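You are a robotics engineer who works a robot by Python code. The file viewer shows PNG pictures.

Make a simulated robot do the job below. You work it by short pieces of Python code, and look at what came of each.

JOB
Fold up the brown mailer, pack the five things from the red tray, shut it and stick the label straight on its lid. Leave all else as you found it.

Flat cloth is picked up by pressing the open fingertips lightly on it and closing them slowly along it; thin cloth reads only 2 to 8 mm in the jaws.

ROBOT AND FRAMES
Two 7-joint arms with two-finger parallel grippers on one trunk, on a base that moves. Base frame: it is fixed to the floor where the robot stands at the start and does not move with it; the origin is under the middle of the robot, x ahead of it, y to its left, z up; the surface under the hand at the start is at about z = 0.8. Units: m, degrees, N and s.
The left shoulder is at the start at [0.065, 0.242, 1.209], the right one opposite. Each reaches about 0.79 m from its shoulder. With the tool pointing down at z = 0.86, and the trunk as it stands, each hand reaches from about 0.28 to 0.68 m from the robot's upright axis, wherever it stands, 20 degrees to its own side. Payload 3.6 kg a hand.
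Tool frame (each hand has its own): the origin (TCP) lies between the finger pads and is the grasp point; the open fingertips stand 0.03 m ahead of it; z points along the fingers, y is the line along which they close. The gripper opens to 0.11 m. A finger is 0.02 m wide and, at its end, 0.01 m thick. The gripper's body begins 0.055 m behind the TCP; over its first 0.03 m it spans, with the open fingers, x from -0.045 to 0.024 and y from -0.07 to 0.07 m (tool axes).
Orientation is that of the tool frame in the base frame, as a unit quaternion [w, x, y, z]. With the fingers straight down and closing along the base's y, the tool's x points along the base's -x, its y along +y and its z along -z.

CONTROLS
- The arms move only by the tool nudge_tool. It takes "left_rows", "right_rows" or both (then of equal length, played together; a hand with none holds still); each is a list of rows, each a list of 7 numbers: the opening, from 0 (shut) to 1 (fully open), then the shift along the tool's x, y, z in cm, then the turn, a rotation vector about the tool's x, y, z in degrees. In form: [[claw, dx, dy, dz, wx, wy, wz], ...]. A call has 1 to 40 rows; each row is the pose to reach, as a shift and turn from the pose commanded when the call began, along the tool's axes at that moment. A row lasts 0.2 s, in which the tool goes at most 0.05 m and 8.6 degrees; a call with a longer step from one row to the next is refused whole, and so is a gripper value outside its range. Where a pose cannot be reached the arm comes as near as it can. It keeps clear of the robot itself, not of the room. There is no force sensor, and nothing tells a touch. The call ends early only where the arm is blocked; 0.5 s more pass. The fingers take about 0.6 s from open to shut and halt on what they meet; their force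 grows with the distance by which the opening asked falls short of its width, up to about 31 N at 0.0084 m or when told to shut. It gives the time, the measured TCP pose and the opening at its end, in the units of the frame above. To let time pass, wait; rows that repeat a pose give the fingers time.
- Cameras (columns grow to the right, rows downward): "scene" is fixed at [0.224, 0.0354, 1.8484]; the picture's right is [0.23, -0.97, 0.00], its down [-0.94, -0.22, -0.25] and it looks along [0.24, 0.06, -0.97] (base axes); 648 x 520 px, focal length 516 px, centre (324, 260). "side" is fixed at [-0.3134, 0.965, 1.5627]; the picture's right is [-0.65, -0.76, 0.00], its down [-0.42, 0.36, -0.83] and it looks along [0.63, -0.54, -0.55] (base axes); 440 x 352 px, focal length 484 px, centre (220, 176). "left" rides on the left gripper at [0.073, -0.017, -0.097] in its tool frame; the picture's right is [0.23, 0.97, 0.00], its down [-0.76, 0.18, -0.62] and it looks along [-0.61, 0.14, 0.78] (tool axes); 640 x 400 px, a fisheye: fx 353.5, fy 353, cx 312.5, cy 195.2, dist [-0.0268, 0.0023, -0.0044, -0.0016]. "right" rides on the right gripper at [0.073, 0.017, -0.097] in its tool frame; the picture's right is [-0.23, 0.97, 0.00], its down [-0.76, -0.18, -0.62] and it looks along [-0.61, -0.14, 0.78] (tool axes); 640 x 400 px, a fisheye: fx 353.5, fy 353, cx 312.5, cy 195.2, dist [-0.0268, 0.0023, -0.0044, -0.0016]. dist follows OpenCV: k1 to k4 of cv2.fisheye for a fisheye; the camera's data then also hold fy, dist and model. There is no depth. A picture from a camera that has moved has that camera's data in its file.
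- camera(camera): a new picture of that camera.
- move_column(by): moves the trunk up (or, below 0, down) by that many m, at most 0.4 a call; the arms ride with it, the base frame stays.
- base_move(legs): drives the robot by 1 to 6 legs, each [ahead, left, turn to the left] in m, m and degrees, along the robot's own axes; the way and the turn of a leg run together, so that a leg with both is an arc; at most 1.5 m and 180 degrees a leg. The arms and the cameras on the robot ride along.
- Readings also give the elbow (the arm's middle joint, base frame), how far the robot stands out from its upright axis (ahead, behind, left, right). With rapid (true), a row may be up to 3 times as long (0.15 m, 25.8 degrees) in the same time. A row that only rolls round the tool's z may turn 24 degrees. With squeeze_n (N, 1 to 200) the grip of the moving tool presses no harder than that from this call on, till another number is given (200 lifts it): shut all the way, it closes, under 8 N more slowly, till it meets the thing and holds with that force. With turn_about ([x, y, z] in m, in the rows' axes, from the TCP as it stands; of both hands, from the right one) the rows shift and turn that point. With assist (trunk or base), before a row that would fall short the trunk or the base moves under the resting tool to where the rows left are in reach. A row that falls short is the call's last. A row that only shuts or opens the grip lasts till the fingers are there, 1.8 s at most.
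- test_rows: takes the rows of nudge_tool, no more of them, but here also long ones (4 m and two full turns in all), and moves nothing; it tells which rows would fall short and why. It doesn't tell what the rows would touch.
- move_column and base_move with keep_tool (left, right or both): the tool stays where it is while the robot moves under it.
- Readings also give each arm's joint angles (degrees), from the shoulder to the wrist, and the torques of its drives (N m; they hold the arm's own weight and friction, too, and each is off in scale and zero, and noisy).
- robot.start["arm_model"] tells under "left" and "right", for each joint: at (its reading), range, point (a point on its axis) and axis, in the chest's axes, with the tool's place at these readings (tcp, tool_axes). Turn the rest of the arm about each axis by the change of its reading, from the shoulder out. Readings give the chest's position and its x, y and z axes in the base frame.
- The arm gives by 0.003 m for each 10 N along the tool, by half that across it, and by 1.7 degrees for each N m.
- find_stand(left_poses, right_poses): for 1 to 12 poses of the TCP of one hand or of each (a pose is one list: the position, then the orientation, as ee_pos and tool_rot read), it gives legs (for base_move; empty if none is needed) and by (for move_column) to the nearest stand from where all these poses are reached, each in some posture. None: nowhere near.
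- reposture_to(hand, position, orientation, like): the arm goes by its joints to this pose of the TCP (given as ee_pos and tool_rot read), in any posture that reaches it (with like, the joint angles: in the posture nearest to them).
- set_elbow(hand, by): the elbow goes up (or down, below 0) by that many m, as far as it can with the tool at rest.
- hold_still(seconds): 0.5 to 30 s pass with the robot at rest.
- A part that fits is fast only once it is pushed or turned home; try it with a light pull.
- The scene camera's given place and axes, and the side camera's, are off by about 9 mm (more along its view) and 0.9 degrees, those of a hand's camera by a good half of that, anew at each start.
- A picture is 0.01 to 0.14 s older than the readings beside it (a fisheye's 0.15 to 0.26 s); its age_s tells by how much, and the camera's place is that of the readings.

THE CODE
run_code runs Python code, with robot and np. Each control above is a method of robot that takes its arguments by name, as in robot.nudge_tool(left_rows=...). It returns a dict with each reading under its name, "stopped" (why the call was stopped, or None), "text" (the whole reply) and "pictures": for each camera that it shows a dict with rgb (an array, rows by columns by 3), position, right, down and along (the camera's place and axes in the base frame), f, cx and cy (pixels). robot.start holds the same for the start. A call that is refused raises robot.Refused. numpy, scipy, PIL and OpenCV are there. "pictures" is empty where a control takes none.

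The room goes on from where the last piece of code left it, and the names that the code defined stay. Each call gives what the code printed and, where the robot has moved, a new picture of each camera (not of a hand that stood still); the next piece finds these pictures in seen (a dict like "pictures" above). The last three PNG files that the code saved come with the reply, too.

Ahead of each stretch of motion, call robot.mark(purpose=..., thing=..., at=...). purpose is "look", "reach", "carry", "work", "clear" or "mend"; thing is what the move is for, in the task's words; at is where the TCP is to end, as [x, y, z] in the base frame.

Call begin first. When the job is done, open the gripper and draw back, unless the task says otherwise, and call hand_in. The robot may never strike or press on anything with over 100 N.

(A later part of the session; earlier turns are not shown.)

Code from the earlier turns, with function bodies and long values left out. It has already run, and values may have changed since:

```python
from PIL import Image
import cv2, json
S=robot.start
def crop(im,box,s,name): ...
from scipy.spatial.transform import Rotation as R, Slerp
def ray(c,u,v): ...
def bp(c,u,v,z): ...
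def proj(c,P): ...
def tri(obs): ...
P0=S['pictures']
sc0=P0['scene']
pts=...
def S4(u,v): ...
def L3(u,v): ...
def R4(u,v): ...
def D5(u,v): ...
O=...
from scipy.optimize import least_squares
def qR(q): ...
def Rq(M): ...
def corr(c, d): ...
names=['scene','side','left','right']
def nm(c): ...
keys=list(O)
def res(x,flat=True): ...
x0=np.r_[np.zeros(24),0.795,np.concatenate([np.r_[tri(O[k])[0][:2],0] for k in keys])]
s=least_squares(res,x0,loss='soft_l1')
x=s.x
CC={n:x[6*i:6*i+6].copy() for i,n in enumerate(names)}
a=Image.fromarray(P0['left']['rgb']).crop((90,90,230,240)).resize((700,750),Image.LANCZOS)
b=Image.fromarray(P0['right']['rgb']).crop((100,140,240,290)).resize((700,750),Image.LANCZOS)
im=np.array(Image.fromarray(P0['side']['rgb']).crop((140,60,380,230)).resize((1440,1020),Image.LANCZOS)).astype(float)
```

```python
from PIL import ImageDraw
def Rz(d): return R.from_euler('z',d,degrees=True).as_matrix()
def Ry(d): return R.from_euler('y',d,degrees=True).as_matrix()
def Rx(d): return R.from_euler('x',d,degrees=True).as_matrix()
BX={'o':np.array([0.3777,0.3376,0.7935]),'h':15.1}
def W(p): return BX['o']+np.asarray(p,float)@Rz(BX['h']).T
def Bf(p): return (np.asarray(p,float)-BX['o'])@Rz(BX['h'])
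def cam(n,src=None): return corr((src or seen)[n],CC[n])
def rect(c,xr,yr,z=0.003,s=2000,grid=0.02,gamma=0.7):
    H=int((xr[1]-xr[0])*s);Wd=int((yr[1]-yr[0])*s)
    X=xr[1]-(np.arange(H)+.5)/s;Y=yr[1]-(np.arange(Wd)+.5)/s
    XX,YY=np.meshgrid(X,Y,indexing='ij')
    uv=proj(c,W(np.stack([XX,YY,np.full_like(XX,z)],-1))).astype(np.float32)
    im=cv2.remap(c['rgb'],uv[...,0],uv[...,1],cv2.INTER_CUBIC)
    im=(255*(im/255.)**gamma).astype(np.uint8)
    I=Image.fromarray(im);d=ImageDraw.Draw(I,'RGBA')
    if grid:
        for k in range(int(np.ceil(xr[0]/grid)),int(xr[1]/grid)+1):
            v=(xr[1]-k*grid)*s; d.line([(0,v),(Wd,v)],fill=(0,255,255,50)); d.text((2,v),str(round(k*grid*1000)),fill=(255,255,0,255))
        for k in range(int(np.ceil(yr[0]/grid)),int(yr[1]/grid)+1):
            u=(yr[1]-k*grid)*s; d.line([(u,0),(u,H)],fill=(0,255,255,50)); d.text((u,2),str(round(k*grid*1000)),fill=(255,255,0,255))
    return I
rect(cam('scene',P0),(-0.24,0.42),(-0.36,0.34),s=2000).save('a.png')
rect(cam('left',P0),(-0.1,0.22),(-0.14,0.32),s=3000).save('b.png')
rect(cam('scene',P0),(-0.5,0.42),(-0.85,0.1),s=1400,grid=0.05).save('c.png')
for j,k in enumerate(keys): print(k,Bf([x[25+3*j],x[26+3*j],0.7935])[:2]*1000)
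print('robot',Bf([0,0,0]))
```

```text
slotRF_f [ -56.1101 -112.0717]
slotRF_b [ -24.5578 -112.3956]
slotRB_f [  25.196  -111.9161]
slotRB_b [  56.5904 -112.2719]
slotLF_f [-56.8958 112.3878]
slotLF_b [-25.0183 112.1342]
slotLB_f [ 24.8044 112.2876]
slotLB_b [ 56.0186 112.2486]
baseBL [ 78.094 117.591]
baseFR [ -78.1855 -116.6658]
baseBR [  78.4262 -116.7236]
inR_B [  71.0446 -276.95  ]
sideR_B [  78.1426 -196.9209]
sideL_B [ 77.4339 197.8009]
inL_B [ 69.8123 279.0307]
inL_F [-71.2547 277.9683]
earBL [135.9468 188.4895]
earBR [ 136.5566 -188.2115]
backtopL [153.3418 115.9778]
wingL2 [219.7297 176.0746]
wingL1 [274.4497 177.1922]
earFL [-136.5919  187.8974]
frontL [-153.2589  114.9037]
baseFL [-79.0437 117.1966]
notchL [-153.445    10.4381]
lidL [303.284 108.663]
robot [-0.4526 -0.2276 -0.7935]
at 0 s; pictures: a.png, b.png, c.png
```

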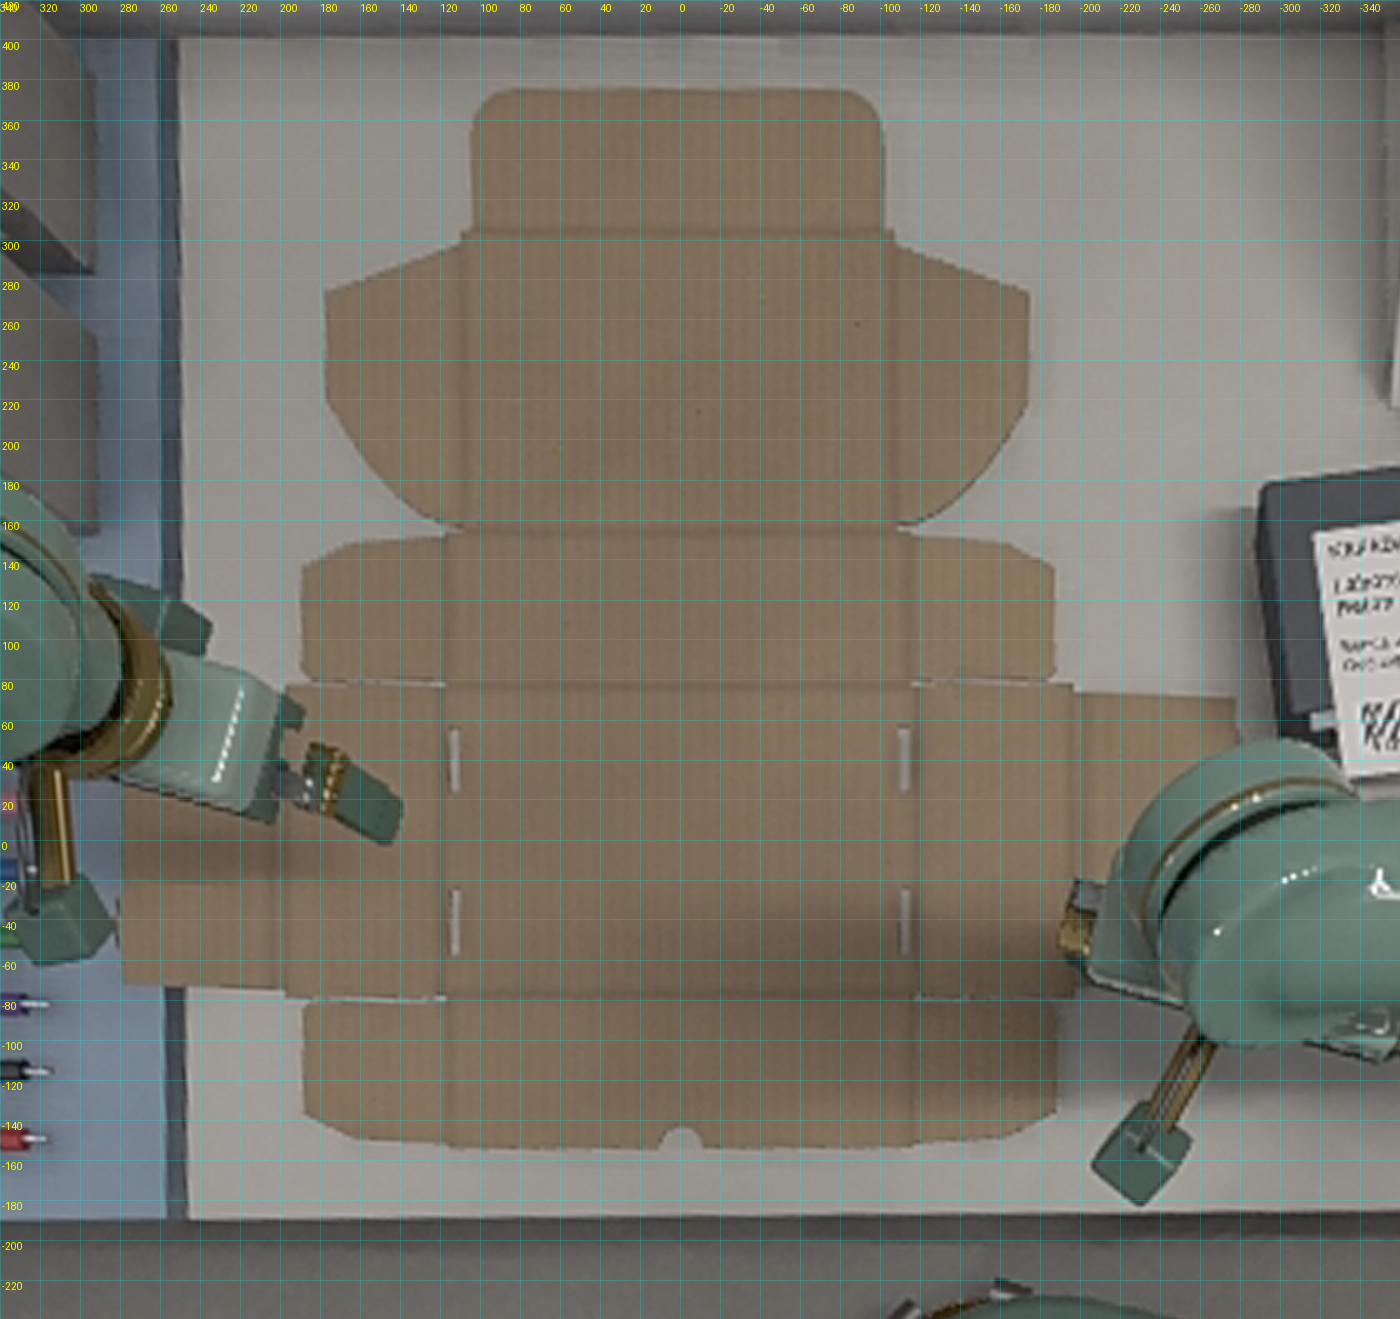

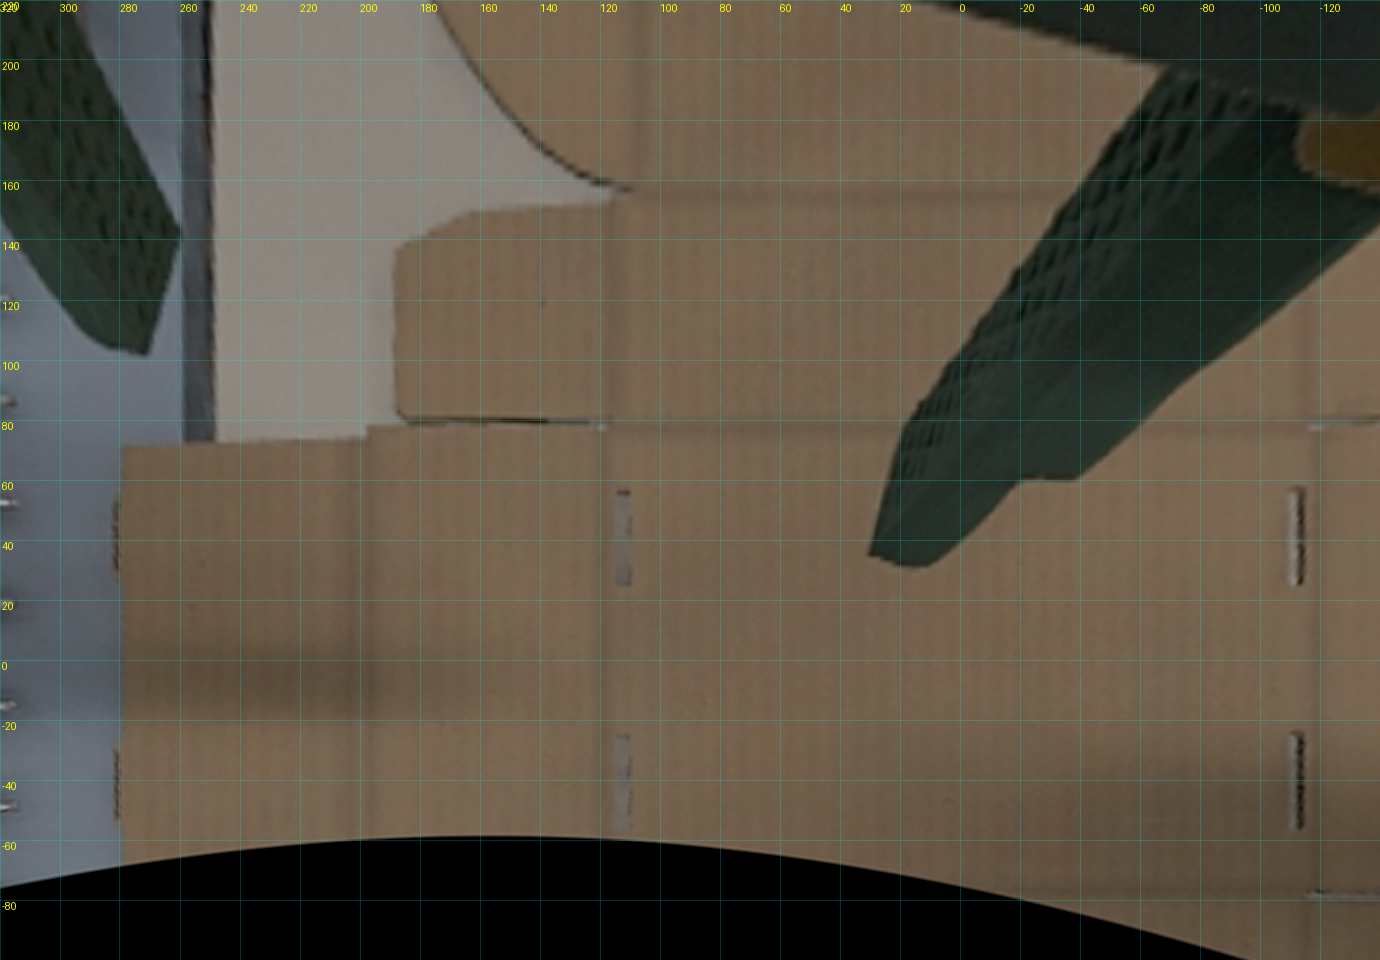

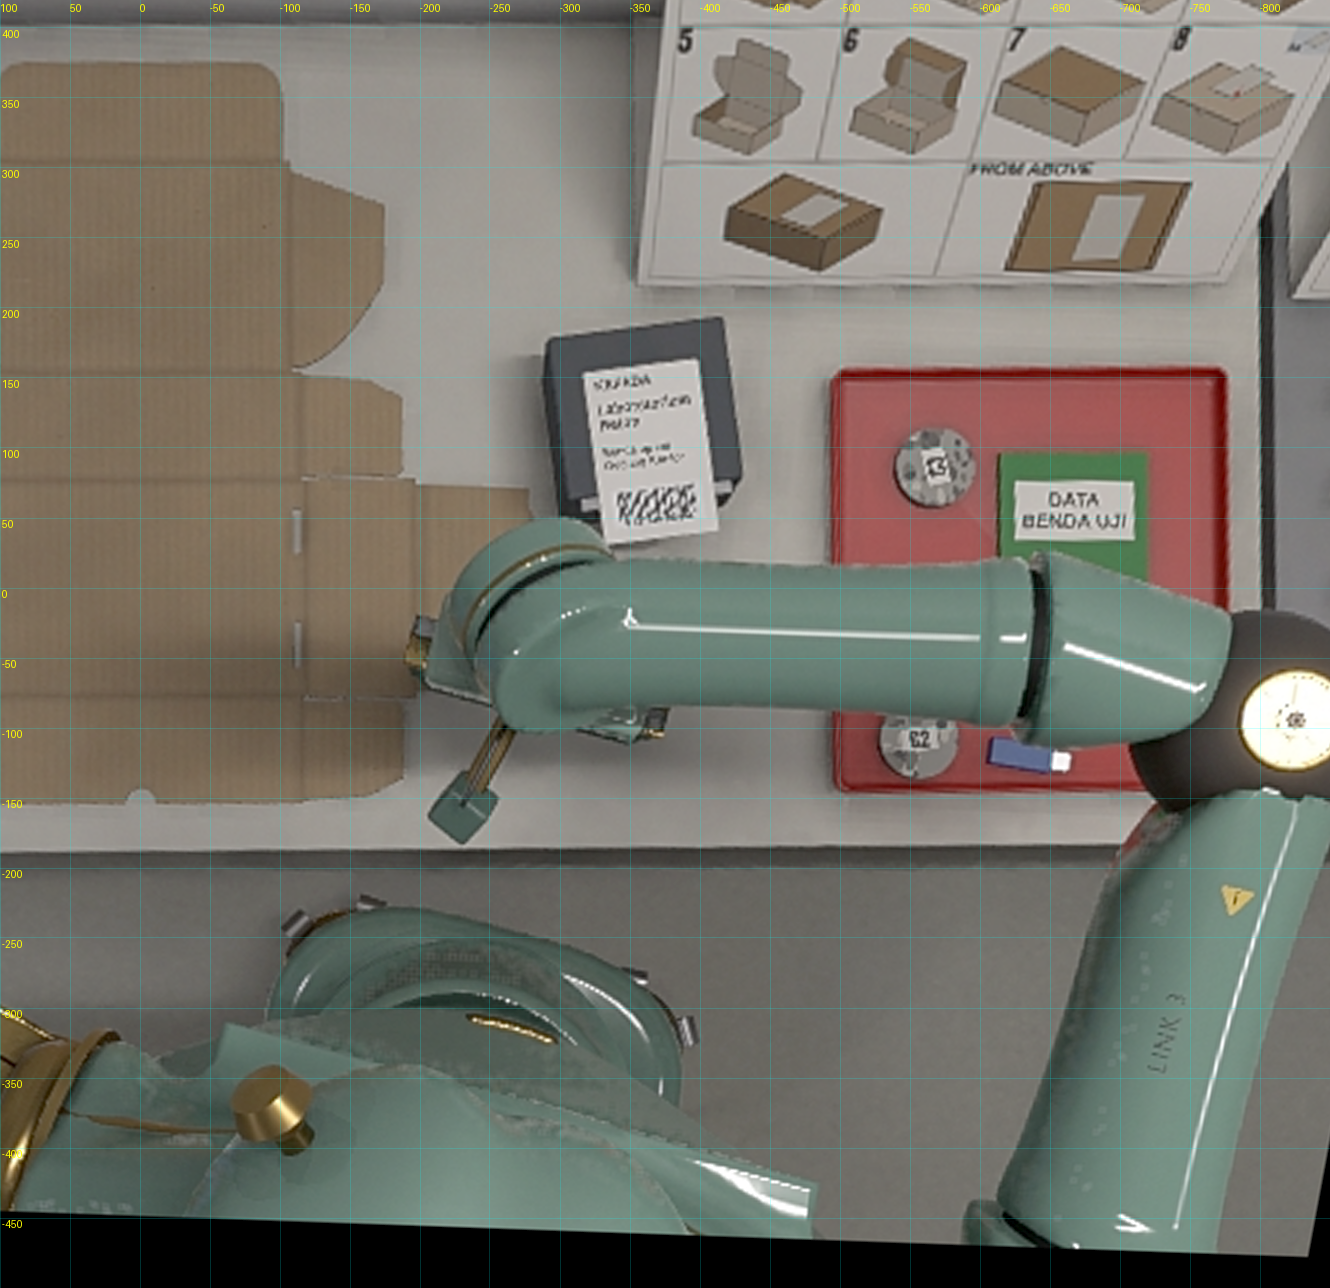

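```python
from scipy.interpolate import PchipInterpolator, CubicHermiteSpline
D0=np.diag([-1.,1,-1])
ST={'r':S}
CMD={}
def meas(h,r=None):
    r=r or ST['r']; return np.array(r[h+'_ee_pos']),qR(r[h+'_tool_rot'])
def sync(h,op=None):
    p,M=meas(h); CMD[h]=[p,M,ST['r'][h+'_opening']/0.11 if op is None else op]
for h in('left','right'): sync(h,1.0)
def pose(pt,Rb,tp=(0,0,0.03)):
    M=Rz(BX['h'])@Rb; return W(pt)-M@np.array(tp,float),M
def hermite(t,Y,e0=True,e1=True):
    d=PchipInterpolator(t,Y).derivative()(t)
    if e0: d[0]=0
    if e1: d[-1]=0
    return CubicHermiteSpline(t,Y,d)
def traj(h,wps,start=None):
    # wps: (rows, (p,M), opening)
    p0,M0,o0=start or CMD[h]
    t=np.r_[0,np.cumsum([w[0] for w in wps])].astype(float)
    P=np.array([p0]+[w[1][0] for w in wps]); Ms=[M0]+[w[1][1] for w in wps]
    Q=[R.from_matrix(m).as_quat() for m in Ms]
    for i in range(1,len(Q)):
        if Q[i]@Q[i-1]<0: Q[i]=-Q[i]
    Op=np.array([o0]+[w[2] for w in wps],float)
    tt=np.arange(1,int(round(t[-1]))+1)
    # interpolate the fingertip point, not the TCP
    tip=P+np.array([m[:,2]*0.03 for m in Ms])
    pp=hermite(t,tip)(tt); qq=hermite(t,np.array(Q))(tt); oo=np.clip(np.interp(tt,t,Op),0,1)
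    out=[]
    for a,b,c in zip(pp,qq,oo):
        m=R.from_quat(b).as_matrix(); out.append([a-m[:,2]*0.03,m,float(c)])
    return out
def torows(h,T,start=None):
    p0,M0,_=start or CMD[h]
    return [[round(o,4)]+list(np.round(M0.T@(p-p0)*100,3))+list(np.round(R.from_matrix(M0.T@M).as_rotvec(degrees=True),3)) for p,M,o in T]
def steps(h,T):
    L=[CMD[h]]+T
    return max(np.linalg.norm(a[0]-b[0]) for a,b in zip(L,L[1:])),max(np.degrees(R.from_matrix(a[1].T@b[1]).magnitude()) for a,b in zip(L,L[1:]))
def prep(left,right):
    T={}
    if left: T['left']=traj('left',left)
    if right: T['right']=traj('right',right)
    n=max(len(v) for v in T.values())
    for v in T.values(): v+= [v[-1]]*(n-len(v))
    return T,n
def test(left=None,right=None):
    T,n=prep(left,right)
    for h in T: print(h,'rows',n,'max step',np.round(steps(h,T[h]),3))
    idx=list(range(n)) if n<=40 else sorted(set(np.linspace(0,n-1,40).round().astype(int)))
    r=robot.test_rows(**{h+'_rows':torows(h,[T[h][i] for i in idx]) for h in T}); print(r['text'])
def show(hs=('left','right')):
    r=ST['r']
    for h in hs:
        p,M=meas(h); c=CMD[h]
        tip=p+M[:,2]*0.03; tc=c[0]+c[1][:,2]*0.03
        print(h,'tip(box mm)',np.round(Bf(tip)*1000,1),'meas-cmd',np.round((tip-tc)@Rz(BX['h'])*1000,1),'rot',np.round(Rz(BX['h']).T@R.from_matrix(M@c[1].T).as_rotvec(degrees=True),1),'open',r[h+'_opening'],'q',r[h+'_joint angles'],'tq',r[h+'_joint torques'],'elbow',np.round(Bf(r[h+'_elbow']),3))
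LOG=[]
def go(left=None,right=None,**kw):
    T,n=prep(left,right)
    for h in T:
        s=steps(h,T[h]); assert s[0]<=0.05 and s[1]<=8.6,(h,s)
    k=0; nc=-(-n//40); sz=-(-n//nc)
    while k<n:
        r=robot.nudge_tool(**{h+'_rows':torows(h,T[h][k:k+sz]) for h in T},**kw); ST['r']=r; LOG.append(r)
        for h in T: CMD[h]=list(T[h][k:k+sz][-1])
        k+=sz
        if r['stopped'] or 'short' in r['text'] or 'block' in r['text']:
            print('!!',r['stopped'],r['text']); break
    show(); return r
def snap(n):
    return corr(robot.camera(camera=n)['pictures'][n],CC[n])
def drive(X,Y,hd=None):
    x,y,h=ST['r']['robot x, y, heading']; hd=BX['h'] if hd is None else hd
    d=(np.array([X,Y,0])-[x,y,0])@Rz(h); th=np.radians(hd-h)
    A=np.array([[np.sinc(th/np.pi),-(1-np.cos(th))/th],[(1-np.cos(th))/th,np.sinc(th/np.pi)]]) if abs(th)>1e-6 else np.eye(2)
    a=np.linalg.solve(A,d[:2]); return [[float(a[0]),float(a[1]),float(hd-h)]]
tgt=W([-0.47,0,0]); legs=drive(tgt[0],tgt[1]); print(tgt,legs)
robot.mark(purpose='reach',thing='brown mailer',at=[float(v) for v in W([0,0.05,0.033])])
r=robot.base_move(legs=legs); ST['r']=r; print(r['text'])
for h in('left','right'): sync(h,1.0)
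show(); print(Bf(list(r['robot x, y, heading'][:2])+[0]))
```

```text
[-0.0761  0.2152  0.7935] [[-0.0481873533851188, 0.2253580679015502, 15.299999999999999]]
time: 2.6
left_ee_pos: [0.1165, 0.7527, 0.9955]
left_tool_rot: [0.0, -0.132, 0.991, 0.0]
left_opening: 0.1101
left_joint angles: [-30.2, 76.7, 40.3, 121.2, 123.0, -120.0, 63.3]
left_joint torques: [5.13, 10.16, 6.41, 1.09, 0.07, -0.02, 0.03]
left_elbow: [-0.1709, 0.7605, 1.1539]
right_ee_pos: [0.246, 0.347, 1.0197]
right_tool_rot: [0.0, -0.132, 0.991, 0.0]
right_opening: 0.1098
right_joint angles: [104.6, 5.6, -96.4, 108.3, 125.5, -98.9, 132.3]
right_joint torques: [13.28, -0.97, 5.97, -2.34, -0.05, 0.0, -0.16]
right_elbow: [0.3497, 0.0777, 1.2478]
trunk travel left (down, up): [-0.325, 0.438]
robot x, y, heading: [-0.0762, 0.2168, 15.2]
stands out: [0.44, 0.304, 0.618, 0.307]
chest position: [-0.0336, 0.2292, 1.2114]
chest axes: [[0.9578, 0.2583, -0.1262], [-0.2605, 0.9655, -0.0007], [0.1217, 0.0336, 0.992]]
left tip(box mm) [-144.   468.8  172. ] meas-cmd [0. 0. 0.] rot [0. 0. 0.] open 0.1101 q [-30.2, 76.7, 40.3, 121.2, 123.0, -120.0, 63.3] tq [5.13, 10.16, 6.41, 1.09, 0.07, -0.02, 0.03] elbow [-0.419  0.551  0.36 ]
right tip(box mm) [-124.7   43.4  196.2] meas-cmd [0. 0. 0.] rot [0. 0. 0.] open 0.1098 q [104.6, 5.6, -96.4, 108.3, 125.5, -98.9, 132.3] tq [13.28, -0.97, 5.97, -2.34, -0.05, 0.0, -0.16] elbow [-0.095 -0.244  0.454]
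[-0.4697  0.0016 -0.7935]
at 3 s; pictures: scene, right, left, side
```

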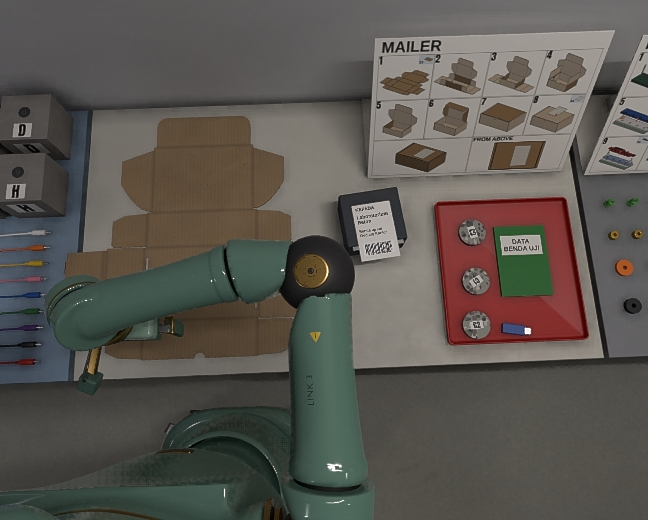

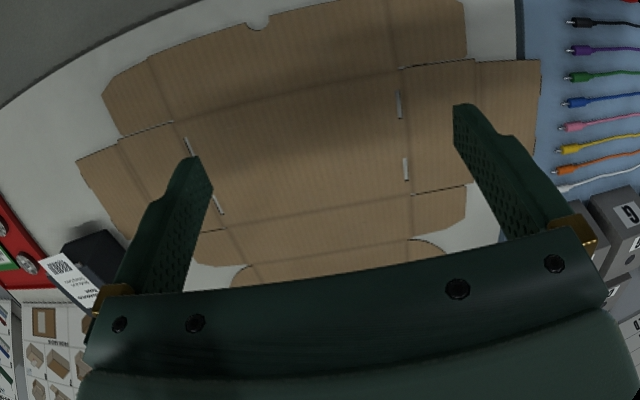

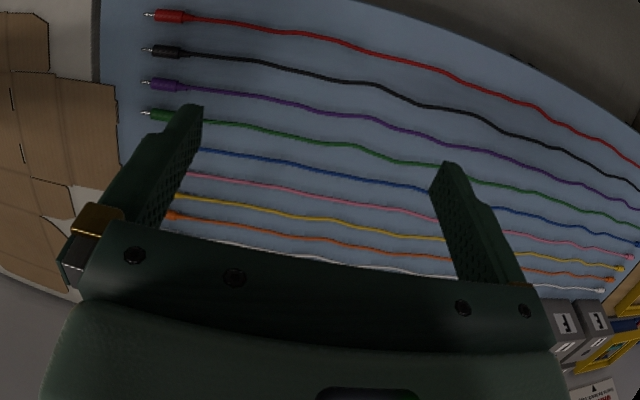

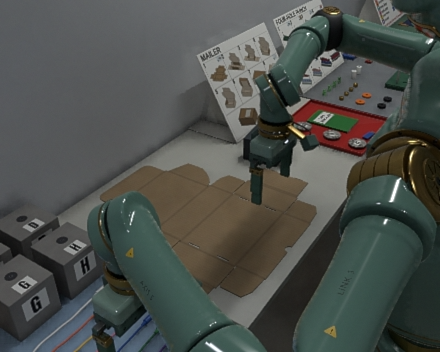

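```python
P1=dict(seen)
crop(P1['right']['rgb'],(60,0,560,290),3,'a.png')
crop(P1['left']['rgb'],(0,0,200,240),5,'b.png')
crop(P1['scene']['rgb'],(325,175,605,360),5,'c.png')
```

```text
at 3 s; pictures: a.png, b.png, c.png
```

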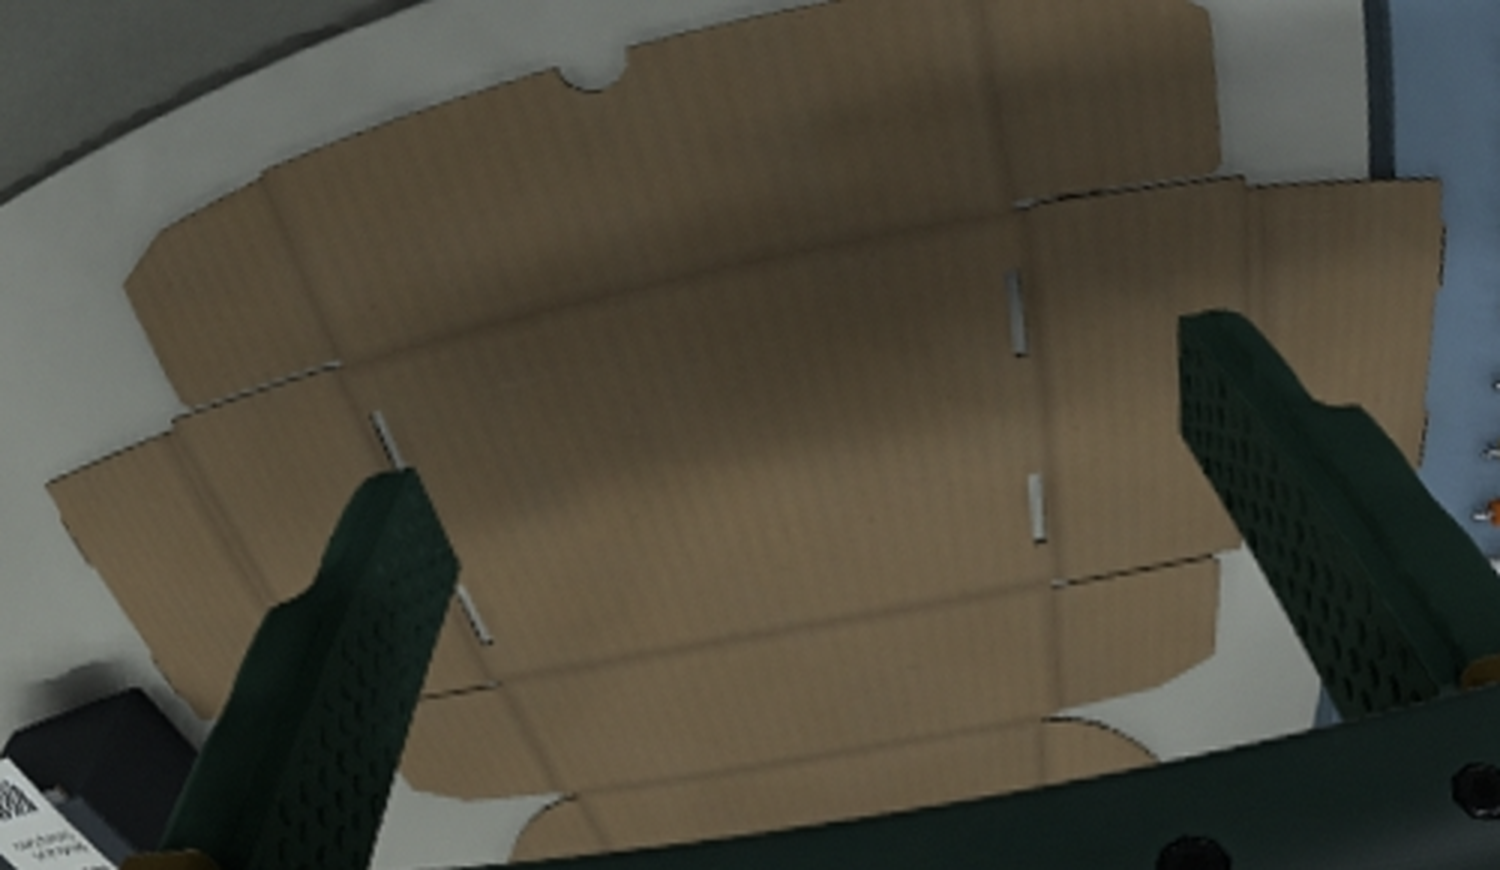

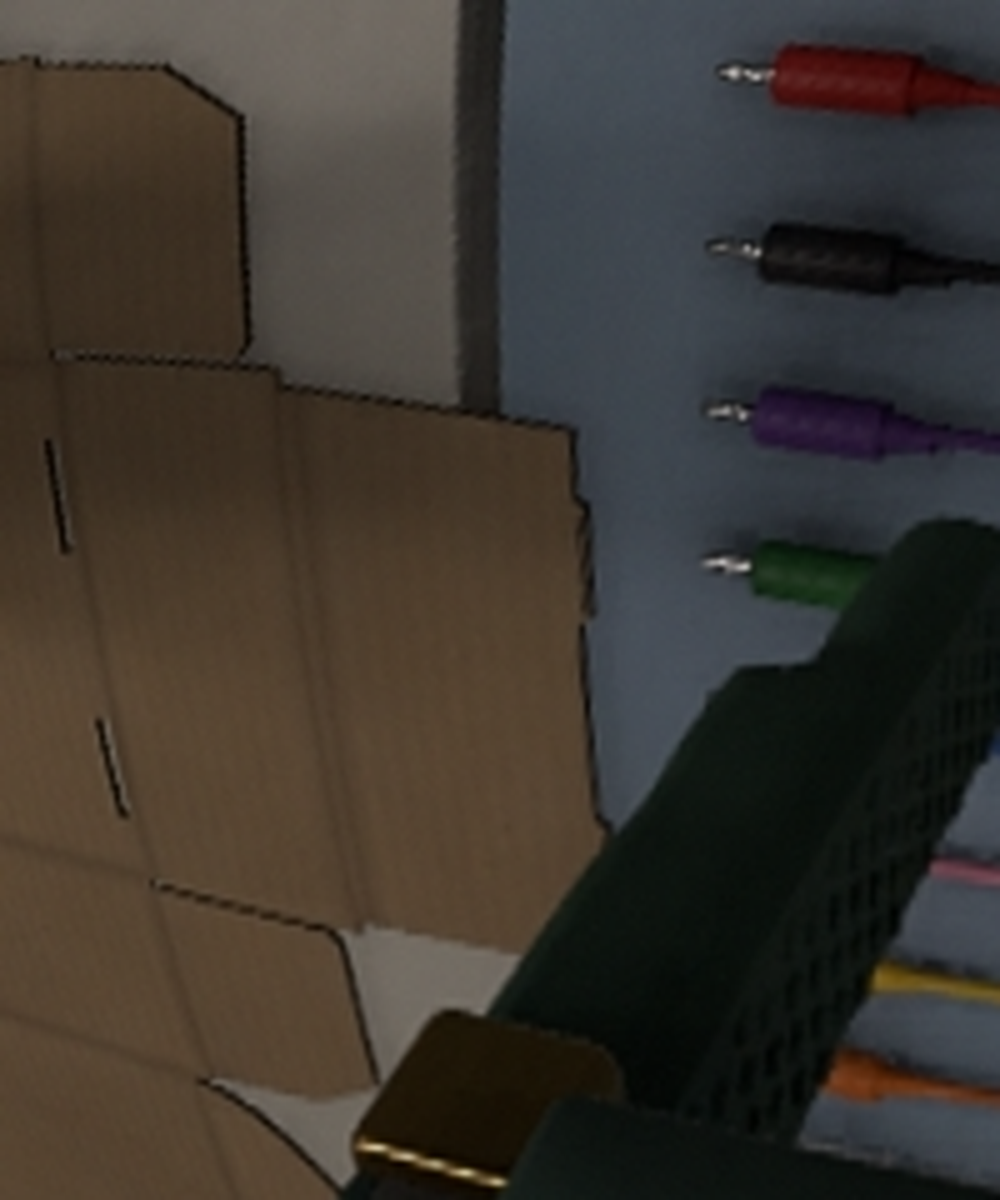

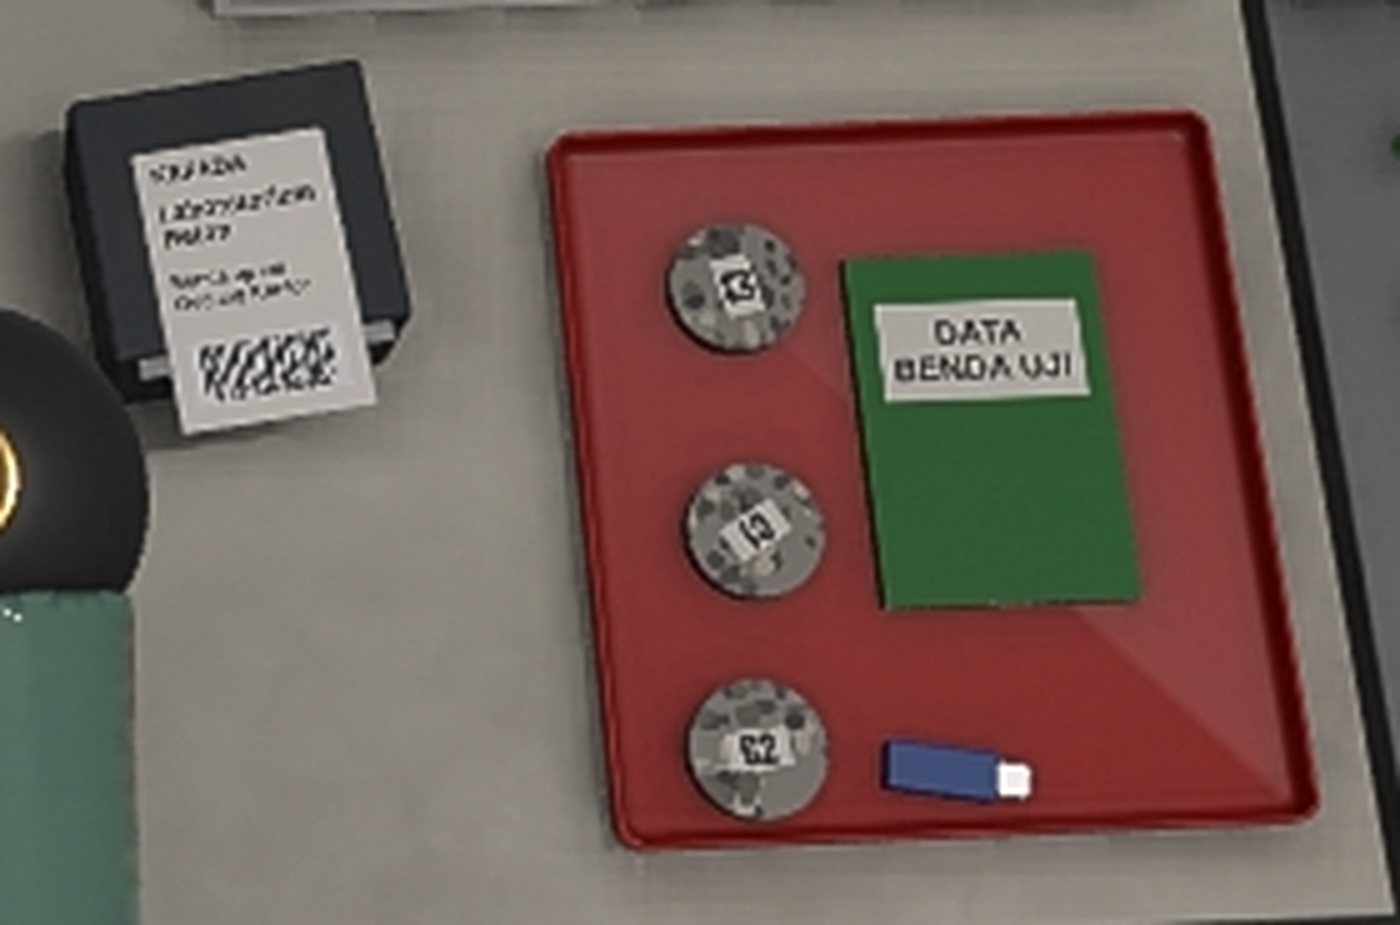

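```python
for PP in (P0,P1):
    for n in names: PP[n]['name']=n
def R3b(u,v): return (P1['right'],60+u/3-.5,v/3-.5)
def L5b(u,v): return (P1['left'],u/5-.5,v/5-.5)
add={'slotRF_f':[R3b(376,411)],'slotRB_b':[R3b(488,643)],'slotLF_f':[R3b(1013,270),L5b(51,439)],'slotLF_b':[R3b(1020,354),L5b(68,552)],
'slotLB_f':[R3b(1034,475),L5b(102,717)],'slotLB_b':[R3b(1039,541),L5b(126,815)],'baseFR':[R3b(341,363)],'baseFL':[R3b(1014,206),L5b(52,355)],
'baseBL':[R3b(1051,585),L5b(152,883)],'baseBR':[R3b(499,685)],'inL_F':[R3b(1440,180),L5b(570,431)],'earFL':[R3b(1208,12),L5b(238,118)],'earBL':[R3b(1214,653)],'earBR':[R3b(414,789)],
'notchL':[R3b(628,47)],'frontL':[L5b(37,60)],'sideL_B':[R3b(1240,547),L5b(361,932)]}
for k,v in add.items(): O[k]+=v
O['notchR']=[S4(620,1031),R3b(557,69),D5(1056,736)]
O['frontR']=[S4(833,1022),R3b(262,175)]
O['inR_F']=[R3b(48,486),R4(364,292)]
keys=list(O)
FO={'left':[((1,-1),(202.7,105.9)),((-1,-1),(199.9,143.5)),((1,1),(444.5,160.5)),((-1,1),(428.2,190.5))],
    'right':[((1,-1),(196.9,155.5)),((-1,-1),(212.5,188.1)),((1,1),(452.5,105.5)),((-1,1),(453.8,145.2))]}
def res(x):
    r=[]
    for i,n in enumerate(names):
        s=(0.006,0.009) if i<2 else (0.003,0.005)
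        r+=list(x[6*i:6*i+3]/s[0])+list(x[6*i+3:6*i+6]/s[1])
    cc={}
    def C(c):
        if id(c) not in cc: i=names.index(c['name']); cc[id(c)]=corr(c,x[6*i:6*i+6])
        return cc[id(c)]
    z=x[24]; fx,fy,fz=x[-3:]
    r+=[(fx-0.01)/0.001,(fy-0.055)/0.0005,(fz-0.03)/0.001]
    for h in FO:
        p,M=meas(h,S)
        for (a,b),uv in FO[h]: r+=list((proj(C(P0[h]),p+M@[a*fx,b*fy,fz])-uv)/1.2)
    for j,k in enumerate(keys):
        P=np.array([x[25+3*j],x[26+3*j],z+x[27+3*j]])
        r.append(x[27+3*j]/(0.0002 if k.startswith(('slot','base')) else 0.002))
        for c,u,v in O[k]: r+=list((proj(C(c),P)-[u,v])/(0.4 if c['name'] in('scene','side') else 0.7))
    return np.array(r)
x0=np.r_[np.zeros(24),0.795,np.concatenate([np.r_[tri(O[k])[0][:2],0] for k in keys]),0.01,0.055,0.03]
s=least_squares(res,x0,loss='soft_l1');x=s.x
print(x[:24].reshape(4,6)*[1e3,1e3,1e3,57.3,57.3,57.3],x[24],x[-3:],np.sqrt(np.mean(s.fun**2)))
for j,k in enumerate(keys): print(k,Bf([x[25+3*j],x[26+3*j],0.7935+x[27+3*j]])*1000)
CC={n:x[6*i:6*i+6].copy() for i,n in enumerate(names)}
```

```text
[[-4.3876 -4.3848 12.3098 -0.6236  0.2022  0.2113]
 [-4.2697 -2.3211 -2.7402  0.0617  0.0124  0.3184]
 [-4.861  -0.4299 -6.0861  0.1157 -0.5163 -0.7581]
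 [-6.7683 -2.0606  1.4113 -0.0697  0.1482  0.0162]] 0.7988595288406559 [0.0094 0.055  0.0299] 0.5382085567917193
slotRF_f [ -59.6203 -116.431     0.0092]
slotRF_b [ -27.9381 -116.6144    0.0156]
slotRB_f [  21.6882 -116.1367   -0.0086]
slotRB_b [  52.8588 -116.5083   -0.0048]
slotLF_f [-60.272  107.5273   0.0213]
slotLF_b [-28.861  107.1373   0.0181]
slotLB_f [ 20.889  107.4624  -0.0023]
slotLB_b [ 51.8763 107.4033   0.0088]
baseBL [ 73.9365 112.131   -0.0023]
baseFR [ -81.5775 -121.3512   -0.004 ]
baseBR [  74.9206 -120.9397    0.0284]
inR_B [  67.1658 -280.7431    0.1203]
sideR_B [  74.2277 -200.6832   -0.0427]
sideL_B [ 73.2961 191.9634  -0.2137]
inL_B [ 65.9053 273.0526  -0.2375]
inL_F [-75.1281 272.6457  -0.2723]
earBL [131.3282 183.2713  -0.0664]
earBR [ 132.4391 -191.7944   -0.3288]
backtopL [148.8177 110.8074   0.0742]
wingL2 [214.917  170.6683   0.2878]
wingL1 [269.2625 171.8426  -0.5898]
earFL [-139.8528  182.9199   -0.8355]
frontL [-156.6741  110.0756   -1.4146]
baseFL [-82.5933 111.8058  -0.0353]
notchL [-157.1612    6.2637   -1.5436]
lidL [297.9908 103.5305  -0.0988]
notchR [-156.8184  -15.497    -1.0392]
frontR [-156.0635 -120.9458   -0.0937]
inR_F [ -74.2254 -280.623     1.3191]
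at 3 s; pictures: none, as the robot has not moved
```

```python
BX['o']=W([-0.0037,-0.0045,0]); BX['o'][2]=0.7965
def mark(p,t,ps): robot.mark(purpose=p,thing=t,at=[float(v) for v in ps[0]])
Lw=[(8,pose([-0.03,0.25,0.11],D0),0.9),(8,pose([0.045,0.045,0.02],D0),0.82)]
Rw=[(7,pose([-0.16,-0.03,0.11],D0),0.3),(6,pose([-0.173,-0.035,0.02],D0),0.0)]
test(Lw,Rw)
```

```text
left rows 16 max step [0.042 0.014]
right rows 16 max step [0.023 0.016]
left hand would fall short: row 10, 11, 12, 13, 14, 15, 16 (row 10: joint 1, 2 at its end (1 is at the shoulder); short by 0.008 m and 0.0 degrees; another posture of the arm reaches the last pose; with assist the robot looks for a place from which the rows are in reach)
at 3 s; pictures: scene, side
```

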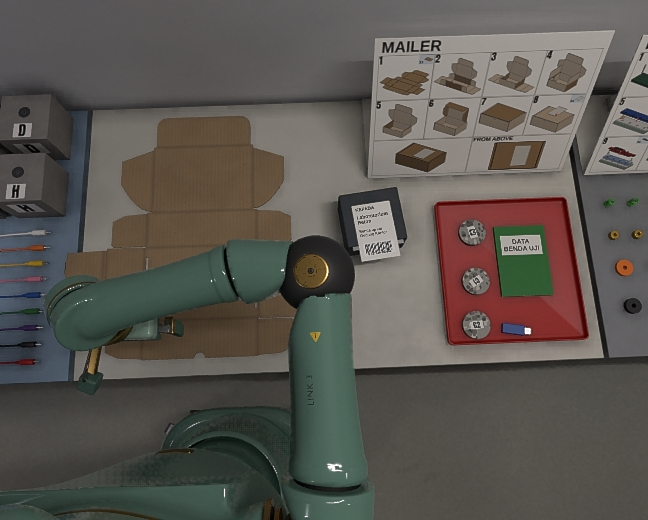

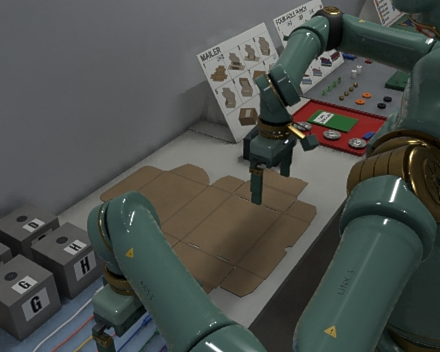

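```python
AM=S['arm_model']
def chest(r=None):
    r=r or ST['r']; return np.array(r['chest position']),np.array(r['chest axes']).T
def fk(h,q,ch=None,full=False):
    m=AM[h]; c,Cm=ch or chest(); Rm=Cm.copy(); t=c.copy(); pts=[];ax=[]
    for i in range(7):
        a=np.array(m['axis'][i]);a=a/np.linalg.norm(a);p=np.array(m['point'][i])
        pts.append(Rm@p+t);ax.append(Rm@a)
        Ri=R.from_rotvec(a*np.radians(q[i]-m['at'][i])).as_matrix()
        t=t+Rm@(p-Ri@p);Rm=Rm@Ri
    P=Rm@np.array(m['tcp'])+t; M=Rm@np.array(m['tool_axes']).T
    return (P,M,np.array(pts),np.array(ax)) if full else (P,M)
def jac(h,q,ch=None):
    P,M,pts,ax=fk(h,q,ch,True); return np.vstack([np.cross(ax,P-pts).T,ax.T]),P,M,pts
def ik(h,ps,q0,ch=None,it=60,center=0.0):
    rg=np.array(AM[h]['range']);q=np.array(q0,float)
    for _ in range(it):
        J,P,M,pts=jac(h,q,ch); e=np.r_[ps[0]-P,0.2*R.from_matrix(ps[1]@M.T).as_rotvec()]; J[3:]*=0.2
        Ji=J.T@np.linalg.inv(J@J.T+1e-5*np.eye(6)); dq=np.degrees(Ji@e)
        if center:
            u=(q-rg.mean(1))/(rg[:,1]-rg[:,0])*2; dq+=(np.eye(7)-Ji@J)@(-center*u**3*20)
        dq*=min(1,12/max(abs(dq).max(),1e-9)); q=np.clip(q+dq,rg[:,0]+2,rg[:,1]-2)
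        if np.linalg.norm(e)<1e-5 and not center: break
    P,M,pts,_=fk(h,q,ch,True)
    return q,np.linalg.norm(P-ps[0]),np.degrees(R.from_matrix(ps[1]@M.T).magnitude()),pts[3]
for h in('left','right'): print(fk(h,ST['r'][h+'_joint angles'])[0]-meas(h)[0])
rng=np.random.default_rng(0)
def sols(h,ps,n=40,ch=None):
    rg=np.array(AM[h]['range']);out=[]
    for _ in range(n):
        q,e,a,el=ik(h,ps,rng.uniform(rg[:,0],rg[:,1]),ch,center=0.5,it=80)
        if e<0.002 and a<1 and not any(abs(q-o[0]).max()<20 for o in out): out.append((q,el))
    for q,el in out: print(h,np.round(q),'elbow',np.round(Bf(el),2))
    return out
sols('left',Lw[-1][1]); sols('right',Rw[-1][1])
for h,w in(('left',Lw),('right',Rw)):
    q=ST['r'][h+'_joint angles']
    for p,M,o in traj(h,w)[1::2]:
        q,e,a,el=ik(h,(p,M),q); print(h,np.round(q),round(e,4),np.round(Bf(el),2))
```

```text
[-0.001   0.0004 -0.0003]
[-0.0011  0.001   0.0007]
left [  91.    8. -115.   72. -109.   75. -137.] elbow [-0.09  0.27  0.37]
left [  67.   10.  -75.   72.   93. -108.   92.] elbow [-0.13  0.28  0.26]
right [  97.   10. -126.  120. -130.   71.  -84.] elbow [-0.09 -0.27  0.39]
right [  71.   21. -101.  120.   91. -104.  135.] elbow [-0.13 -0.32  0.28]
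left [ -28.   83.   33.  122.  120. -111.   64.] 0.0 [-0.39  0.56  0.38]
left [-35. 106.  26. 123. 115. -83.  65.] 0.0 [-0.32  0.55  0.47]
left [-48. 125.  34. 119. 113. -68.  72.] 0.0 [-0.23  0.49  0.5 ]
left [-57. 139.  39. 113. 114. -62.  77.] 0.0 [-0.17  0.44  0.5 ]
left [-64. 145.  48. 104. 114. -64.  83.] 0.032 [-0.14  0.41  0.48]
left [-64. 145.  51.  97. 114. -62.  87.] 0.1281 [-0.14  0.41  0.48]
left [-64. 145.  53.  92. 113. -61.  90.] 0.2035 [-0.14  0.41  0.48]
left [-64. 145.  53.  90. 112. -60.  91.] 0.2341 [-0.14  0.41  0.48]
right [103.   8. -97. 112. 123. -98. 133.] 0.0 [-0.09 -0.25  0.44]
right [ 101.   13. -100.  119.  117.  -96.  135.] 0.0 [-0.09 -0.28  0.43]
right [  97.   17. -103.  125.  110.  -95.  136.] 0.0 [-0.1 -0.3  0.4]
right [  92.   18. -106.  125.  104.  -94.  137.] 0.0 [-0.1  -0.31  0.38]
right [  87.   18. -109.  123.   97.  -92.  136.] 0.0 [-0.1  -0.31  0.35]
right [  83.   18. -111.  121.   91.  -91.  135.] 0.0 [-0.11 -0.31  0.33]
at 3 s; pictures: none, as the robot has not moved
```

```python
tg=pose([0.04,0.06,0.09],D0)
q1,e,a,el=ik('left',tg,[80,12,-90,75,100,-100,95]);print(q1,e,a,Bf(el))
q0=np.array(ST['r']['left_joint angles'])
for s_ in np.linspace(0,1,11):
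    P,M,pts,_=fk('left',q0+(q1-q0)*s_,full=True); print(np.round(Bf(P+M[:,2]*.03),3),np.round(M[:,2]@Rz(BX['h']),2),np.round(Bf(pts[3]),2))
```

```text
[  82.8154   16.6098  -88.0239   81.9777  109.1759 -103.8977   98.1844] 5.5703521948017414e-12 2.3629815134436815e-09 [-0.1043  0.3095  0.337 ]
[-0.141  0.474  0.169] [ 0. -0. -1.] [-0.42  0.56  0.36]
[-0.139  0.46   0.133] [-0.01 -0.13 -0.99] [-0.42  0.55  0.32]
[-0.128  0.429  0.098] [-0.02 -0.25 -0.97] [-0.41  0.53  0.28]
[-0.108  0.382  0.07 ] [-0.04 -0.36 -0.93] [-0.38  0.52  0.25]
[-0.084  0.323  0.052] [-0.07 -0.44 -0.89] [-0.35  0.49  0.22]
[-0.059  0.259  0.045] [-0.11 -0.49 -0.87] [-0.3   0.47  0.21]
[-0.038  0.195  0.047] [-0.16 -0.48 -0.86] [-0.26  0.44  0.21]
[-0.022  0.139  0.054] [-0.19 -0.42 -0.89] [-0.21  0.41  0.22]
[-0.007  0.095  0.064] [-0.18 -0.32 -0.93] [-0.17  0.38  0.25]
[0.012 0.068 0.074] [-0.12 -0.17 -0.98] [-0.13  0.34  0.29]
[0.04 0.06 0.09] [-0. -0. -1.] [-0.1   0.31  0.34]
at 3 s; pictures: none, as the robot has not moved
```

```python
mark('reach','front wall of the mailer',Rw[-1][1])
go(right=Rw)
tg=pose([0.04,0.08,0.15],D0)
q1,e,a,el=ik('left',tg,[90,16,-88,82,109,-104,98])
mark('reach','base of the mailer, to hold it',pose([0.045,0.045,0.003],D0))
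r=robot.reposture_to(hand='left',position=[float(v) for v in tg[0]],orientation=[float(v) for v in Rq(tg[1])],like=[float(v) for v in q1]); ST['r']=r
sync('left',1.0); show()
go(left=[(7,pose([0.045,0.045,0.02],D0),0.82)])
```

```text
left tip(box mm) [-140.1  472.9  168.1] meas-cmd [ 0.2 -0.4 -0.9] rot [ 0.1  0.1 -0. ] open 0.1101 q [-30.2, 76.8, 40.1, 121.2, 122.8, -119.8, 63.2] tq [5.42, 10.28, 6.43, 0.95, 0.02, -0.04, 0.05] elbow [-0.416  0.556  0.357]
right tip(box mm) [-173.3  -34.2   20.1] meas-cmd [-0.3  0.8  0.1] rot [-0.1 -0.1  0.2] open 0.0 q [82.1, 17.5, -111.7, 120.2, 90.1, -90.4, 135.5] tq [11.83, -3.02, 5.09, 1.18, -0.23, 0.13, -0.18] elbow [-0.11  -0.304  0.324]
left tip(box mm) [ 39.4  79.1 150.2] meas-cmd [0. 0. 0.] rot [0. 0. 0.] open 0.1101 q [91.2, 21.1, -89.8, 87.4, 118.3, -106.5, 100.2] tq [16.81, 0.33, 7.07, 0.95, -0.04, 0.01, 0.06] elbow [-0.103  0.332  0.383]
right tip(box mm) [-173.5  -34.2   20.1] meas-cmd [-0.5  0.8  0.1] rot [-0.  -0.1  0.2] open 0.0 q [82.0, 17.5, -111.7, 120.1, 90.0, -90.3, 135.5] tq [12.84, -2.13, 5.42, 1.07, -0.09, 0.02, -0.14] elbow [-0.109 -0.304  0.323]
left tip(box mm) [44.8 45.4 18.8] meas-cmd [-0.2  0.4 -1.2] rot [ 0.1 -0.1  0.1] open 0.0899 q [77.0, 11.7, -91.7, 72.2, 100.8, -94.1, 90.7] tq [17.69, -1.56, 6.14, 1.59, 0.08, -0.13, -0.01] elbow [-0.109  0.282  0.308]
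right tip(box mm) [-173.5  -34.3   20.3] meas-cmd [-0.5  0.7  0.3] rot [-0.  -0.1  0.2] open 0.0 q [82.0, 17.6, -111.7, 120.1, 90.0, -90.4, 135.5] tq [12.09, -2.31, 5.28, 0.77, -0.08, 0.05, -0.15] elbow [-0.109 -0.304  0.323]
at 12 s; pictures: scene, right, left, side
```

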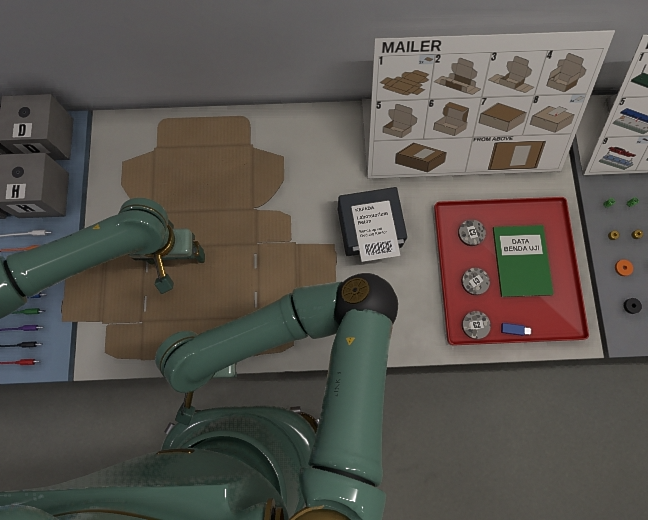

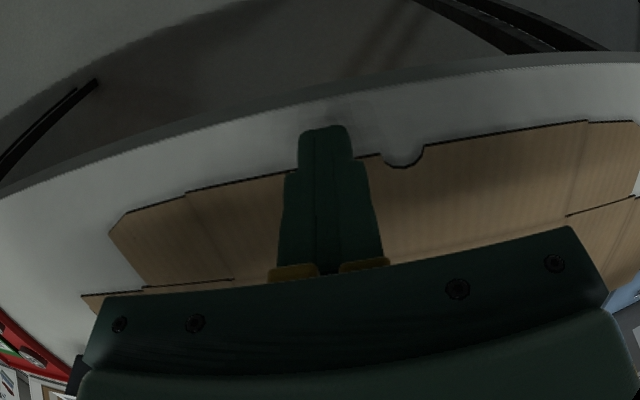

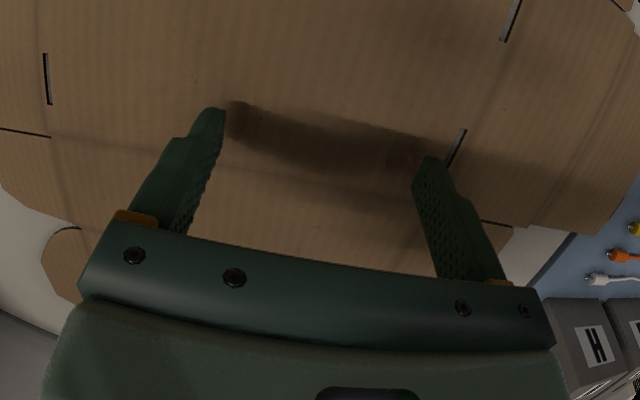

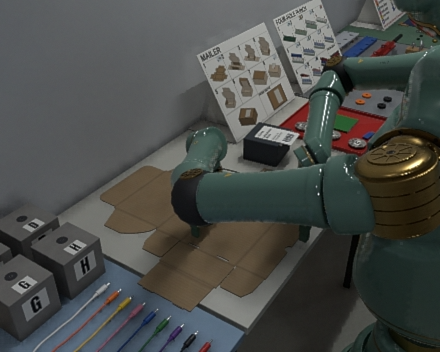

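```python
P2=dict(seen)
for n in names: P2[n]['name']=n
def gcrop(im,box,s,name,g=0.6):
    I=Image.fromarray(im).crop(box); I=I.resize((I.width*s,I.height*s),Image.BICUBIC); Image.fromarray((255*(np.array(I)/255.)**g).astype(np.uint8)).save(name)
gcrop(P2['right']['rgb'],(60,90,640,320),3,'a.png')
gcrop(P2['left']['rgb'],(0,0,560,260),3,'b.png')
```

```text
at 12 s; pictures: a.png, b.png
```

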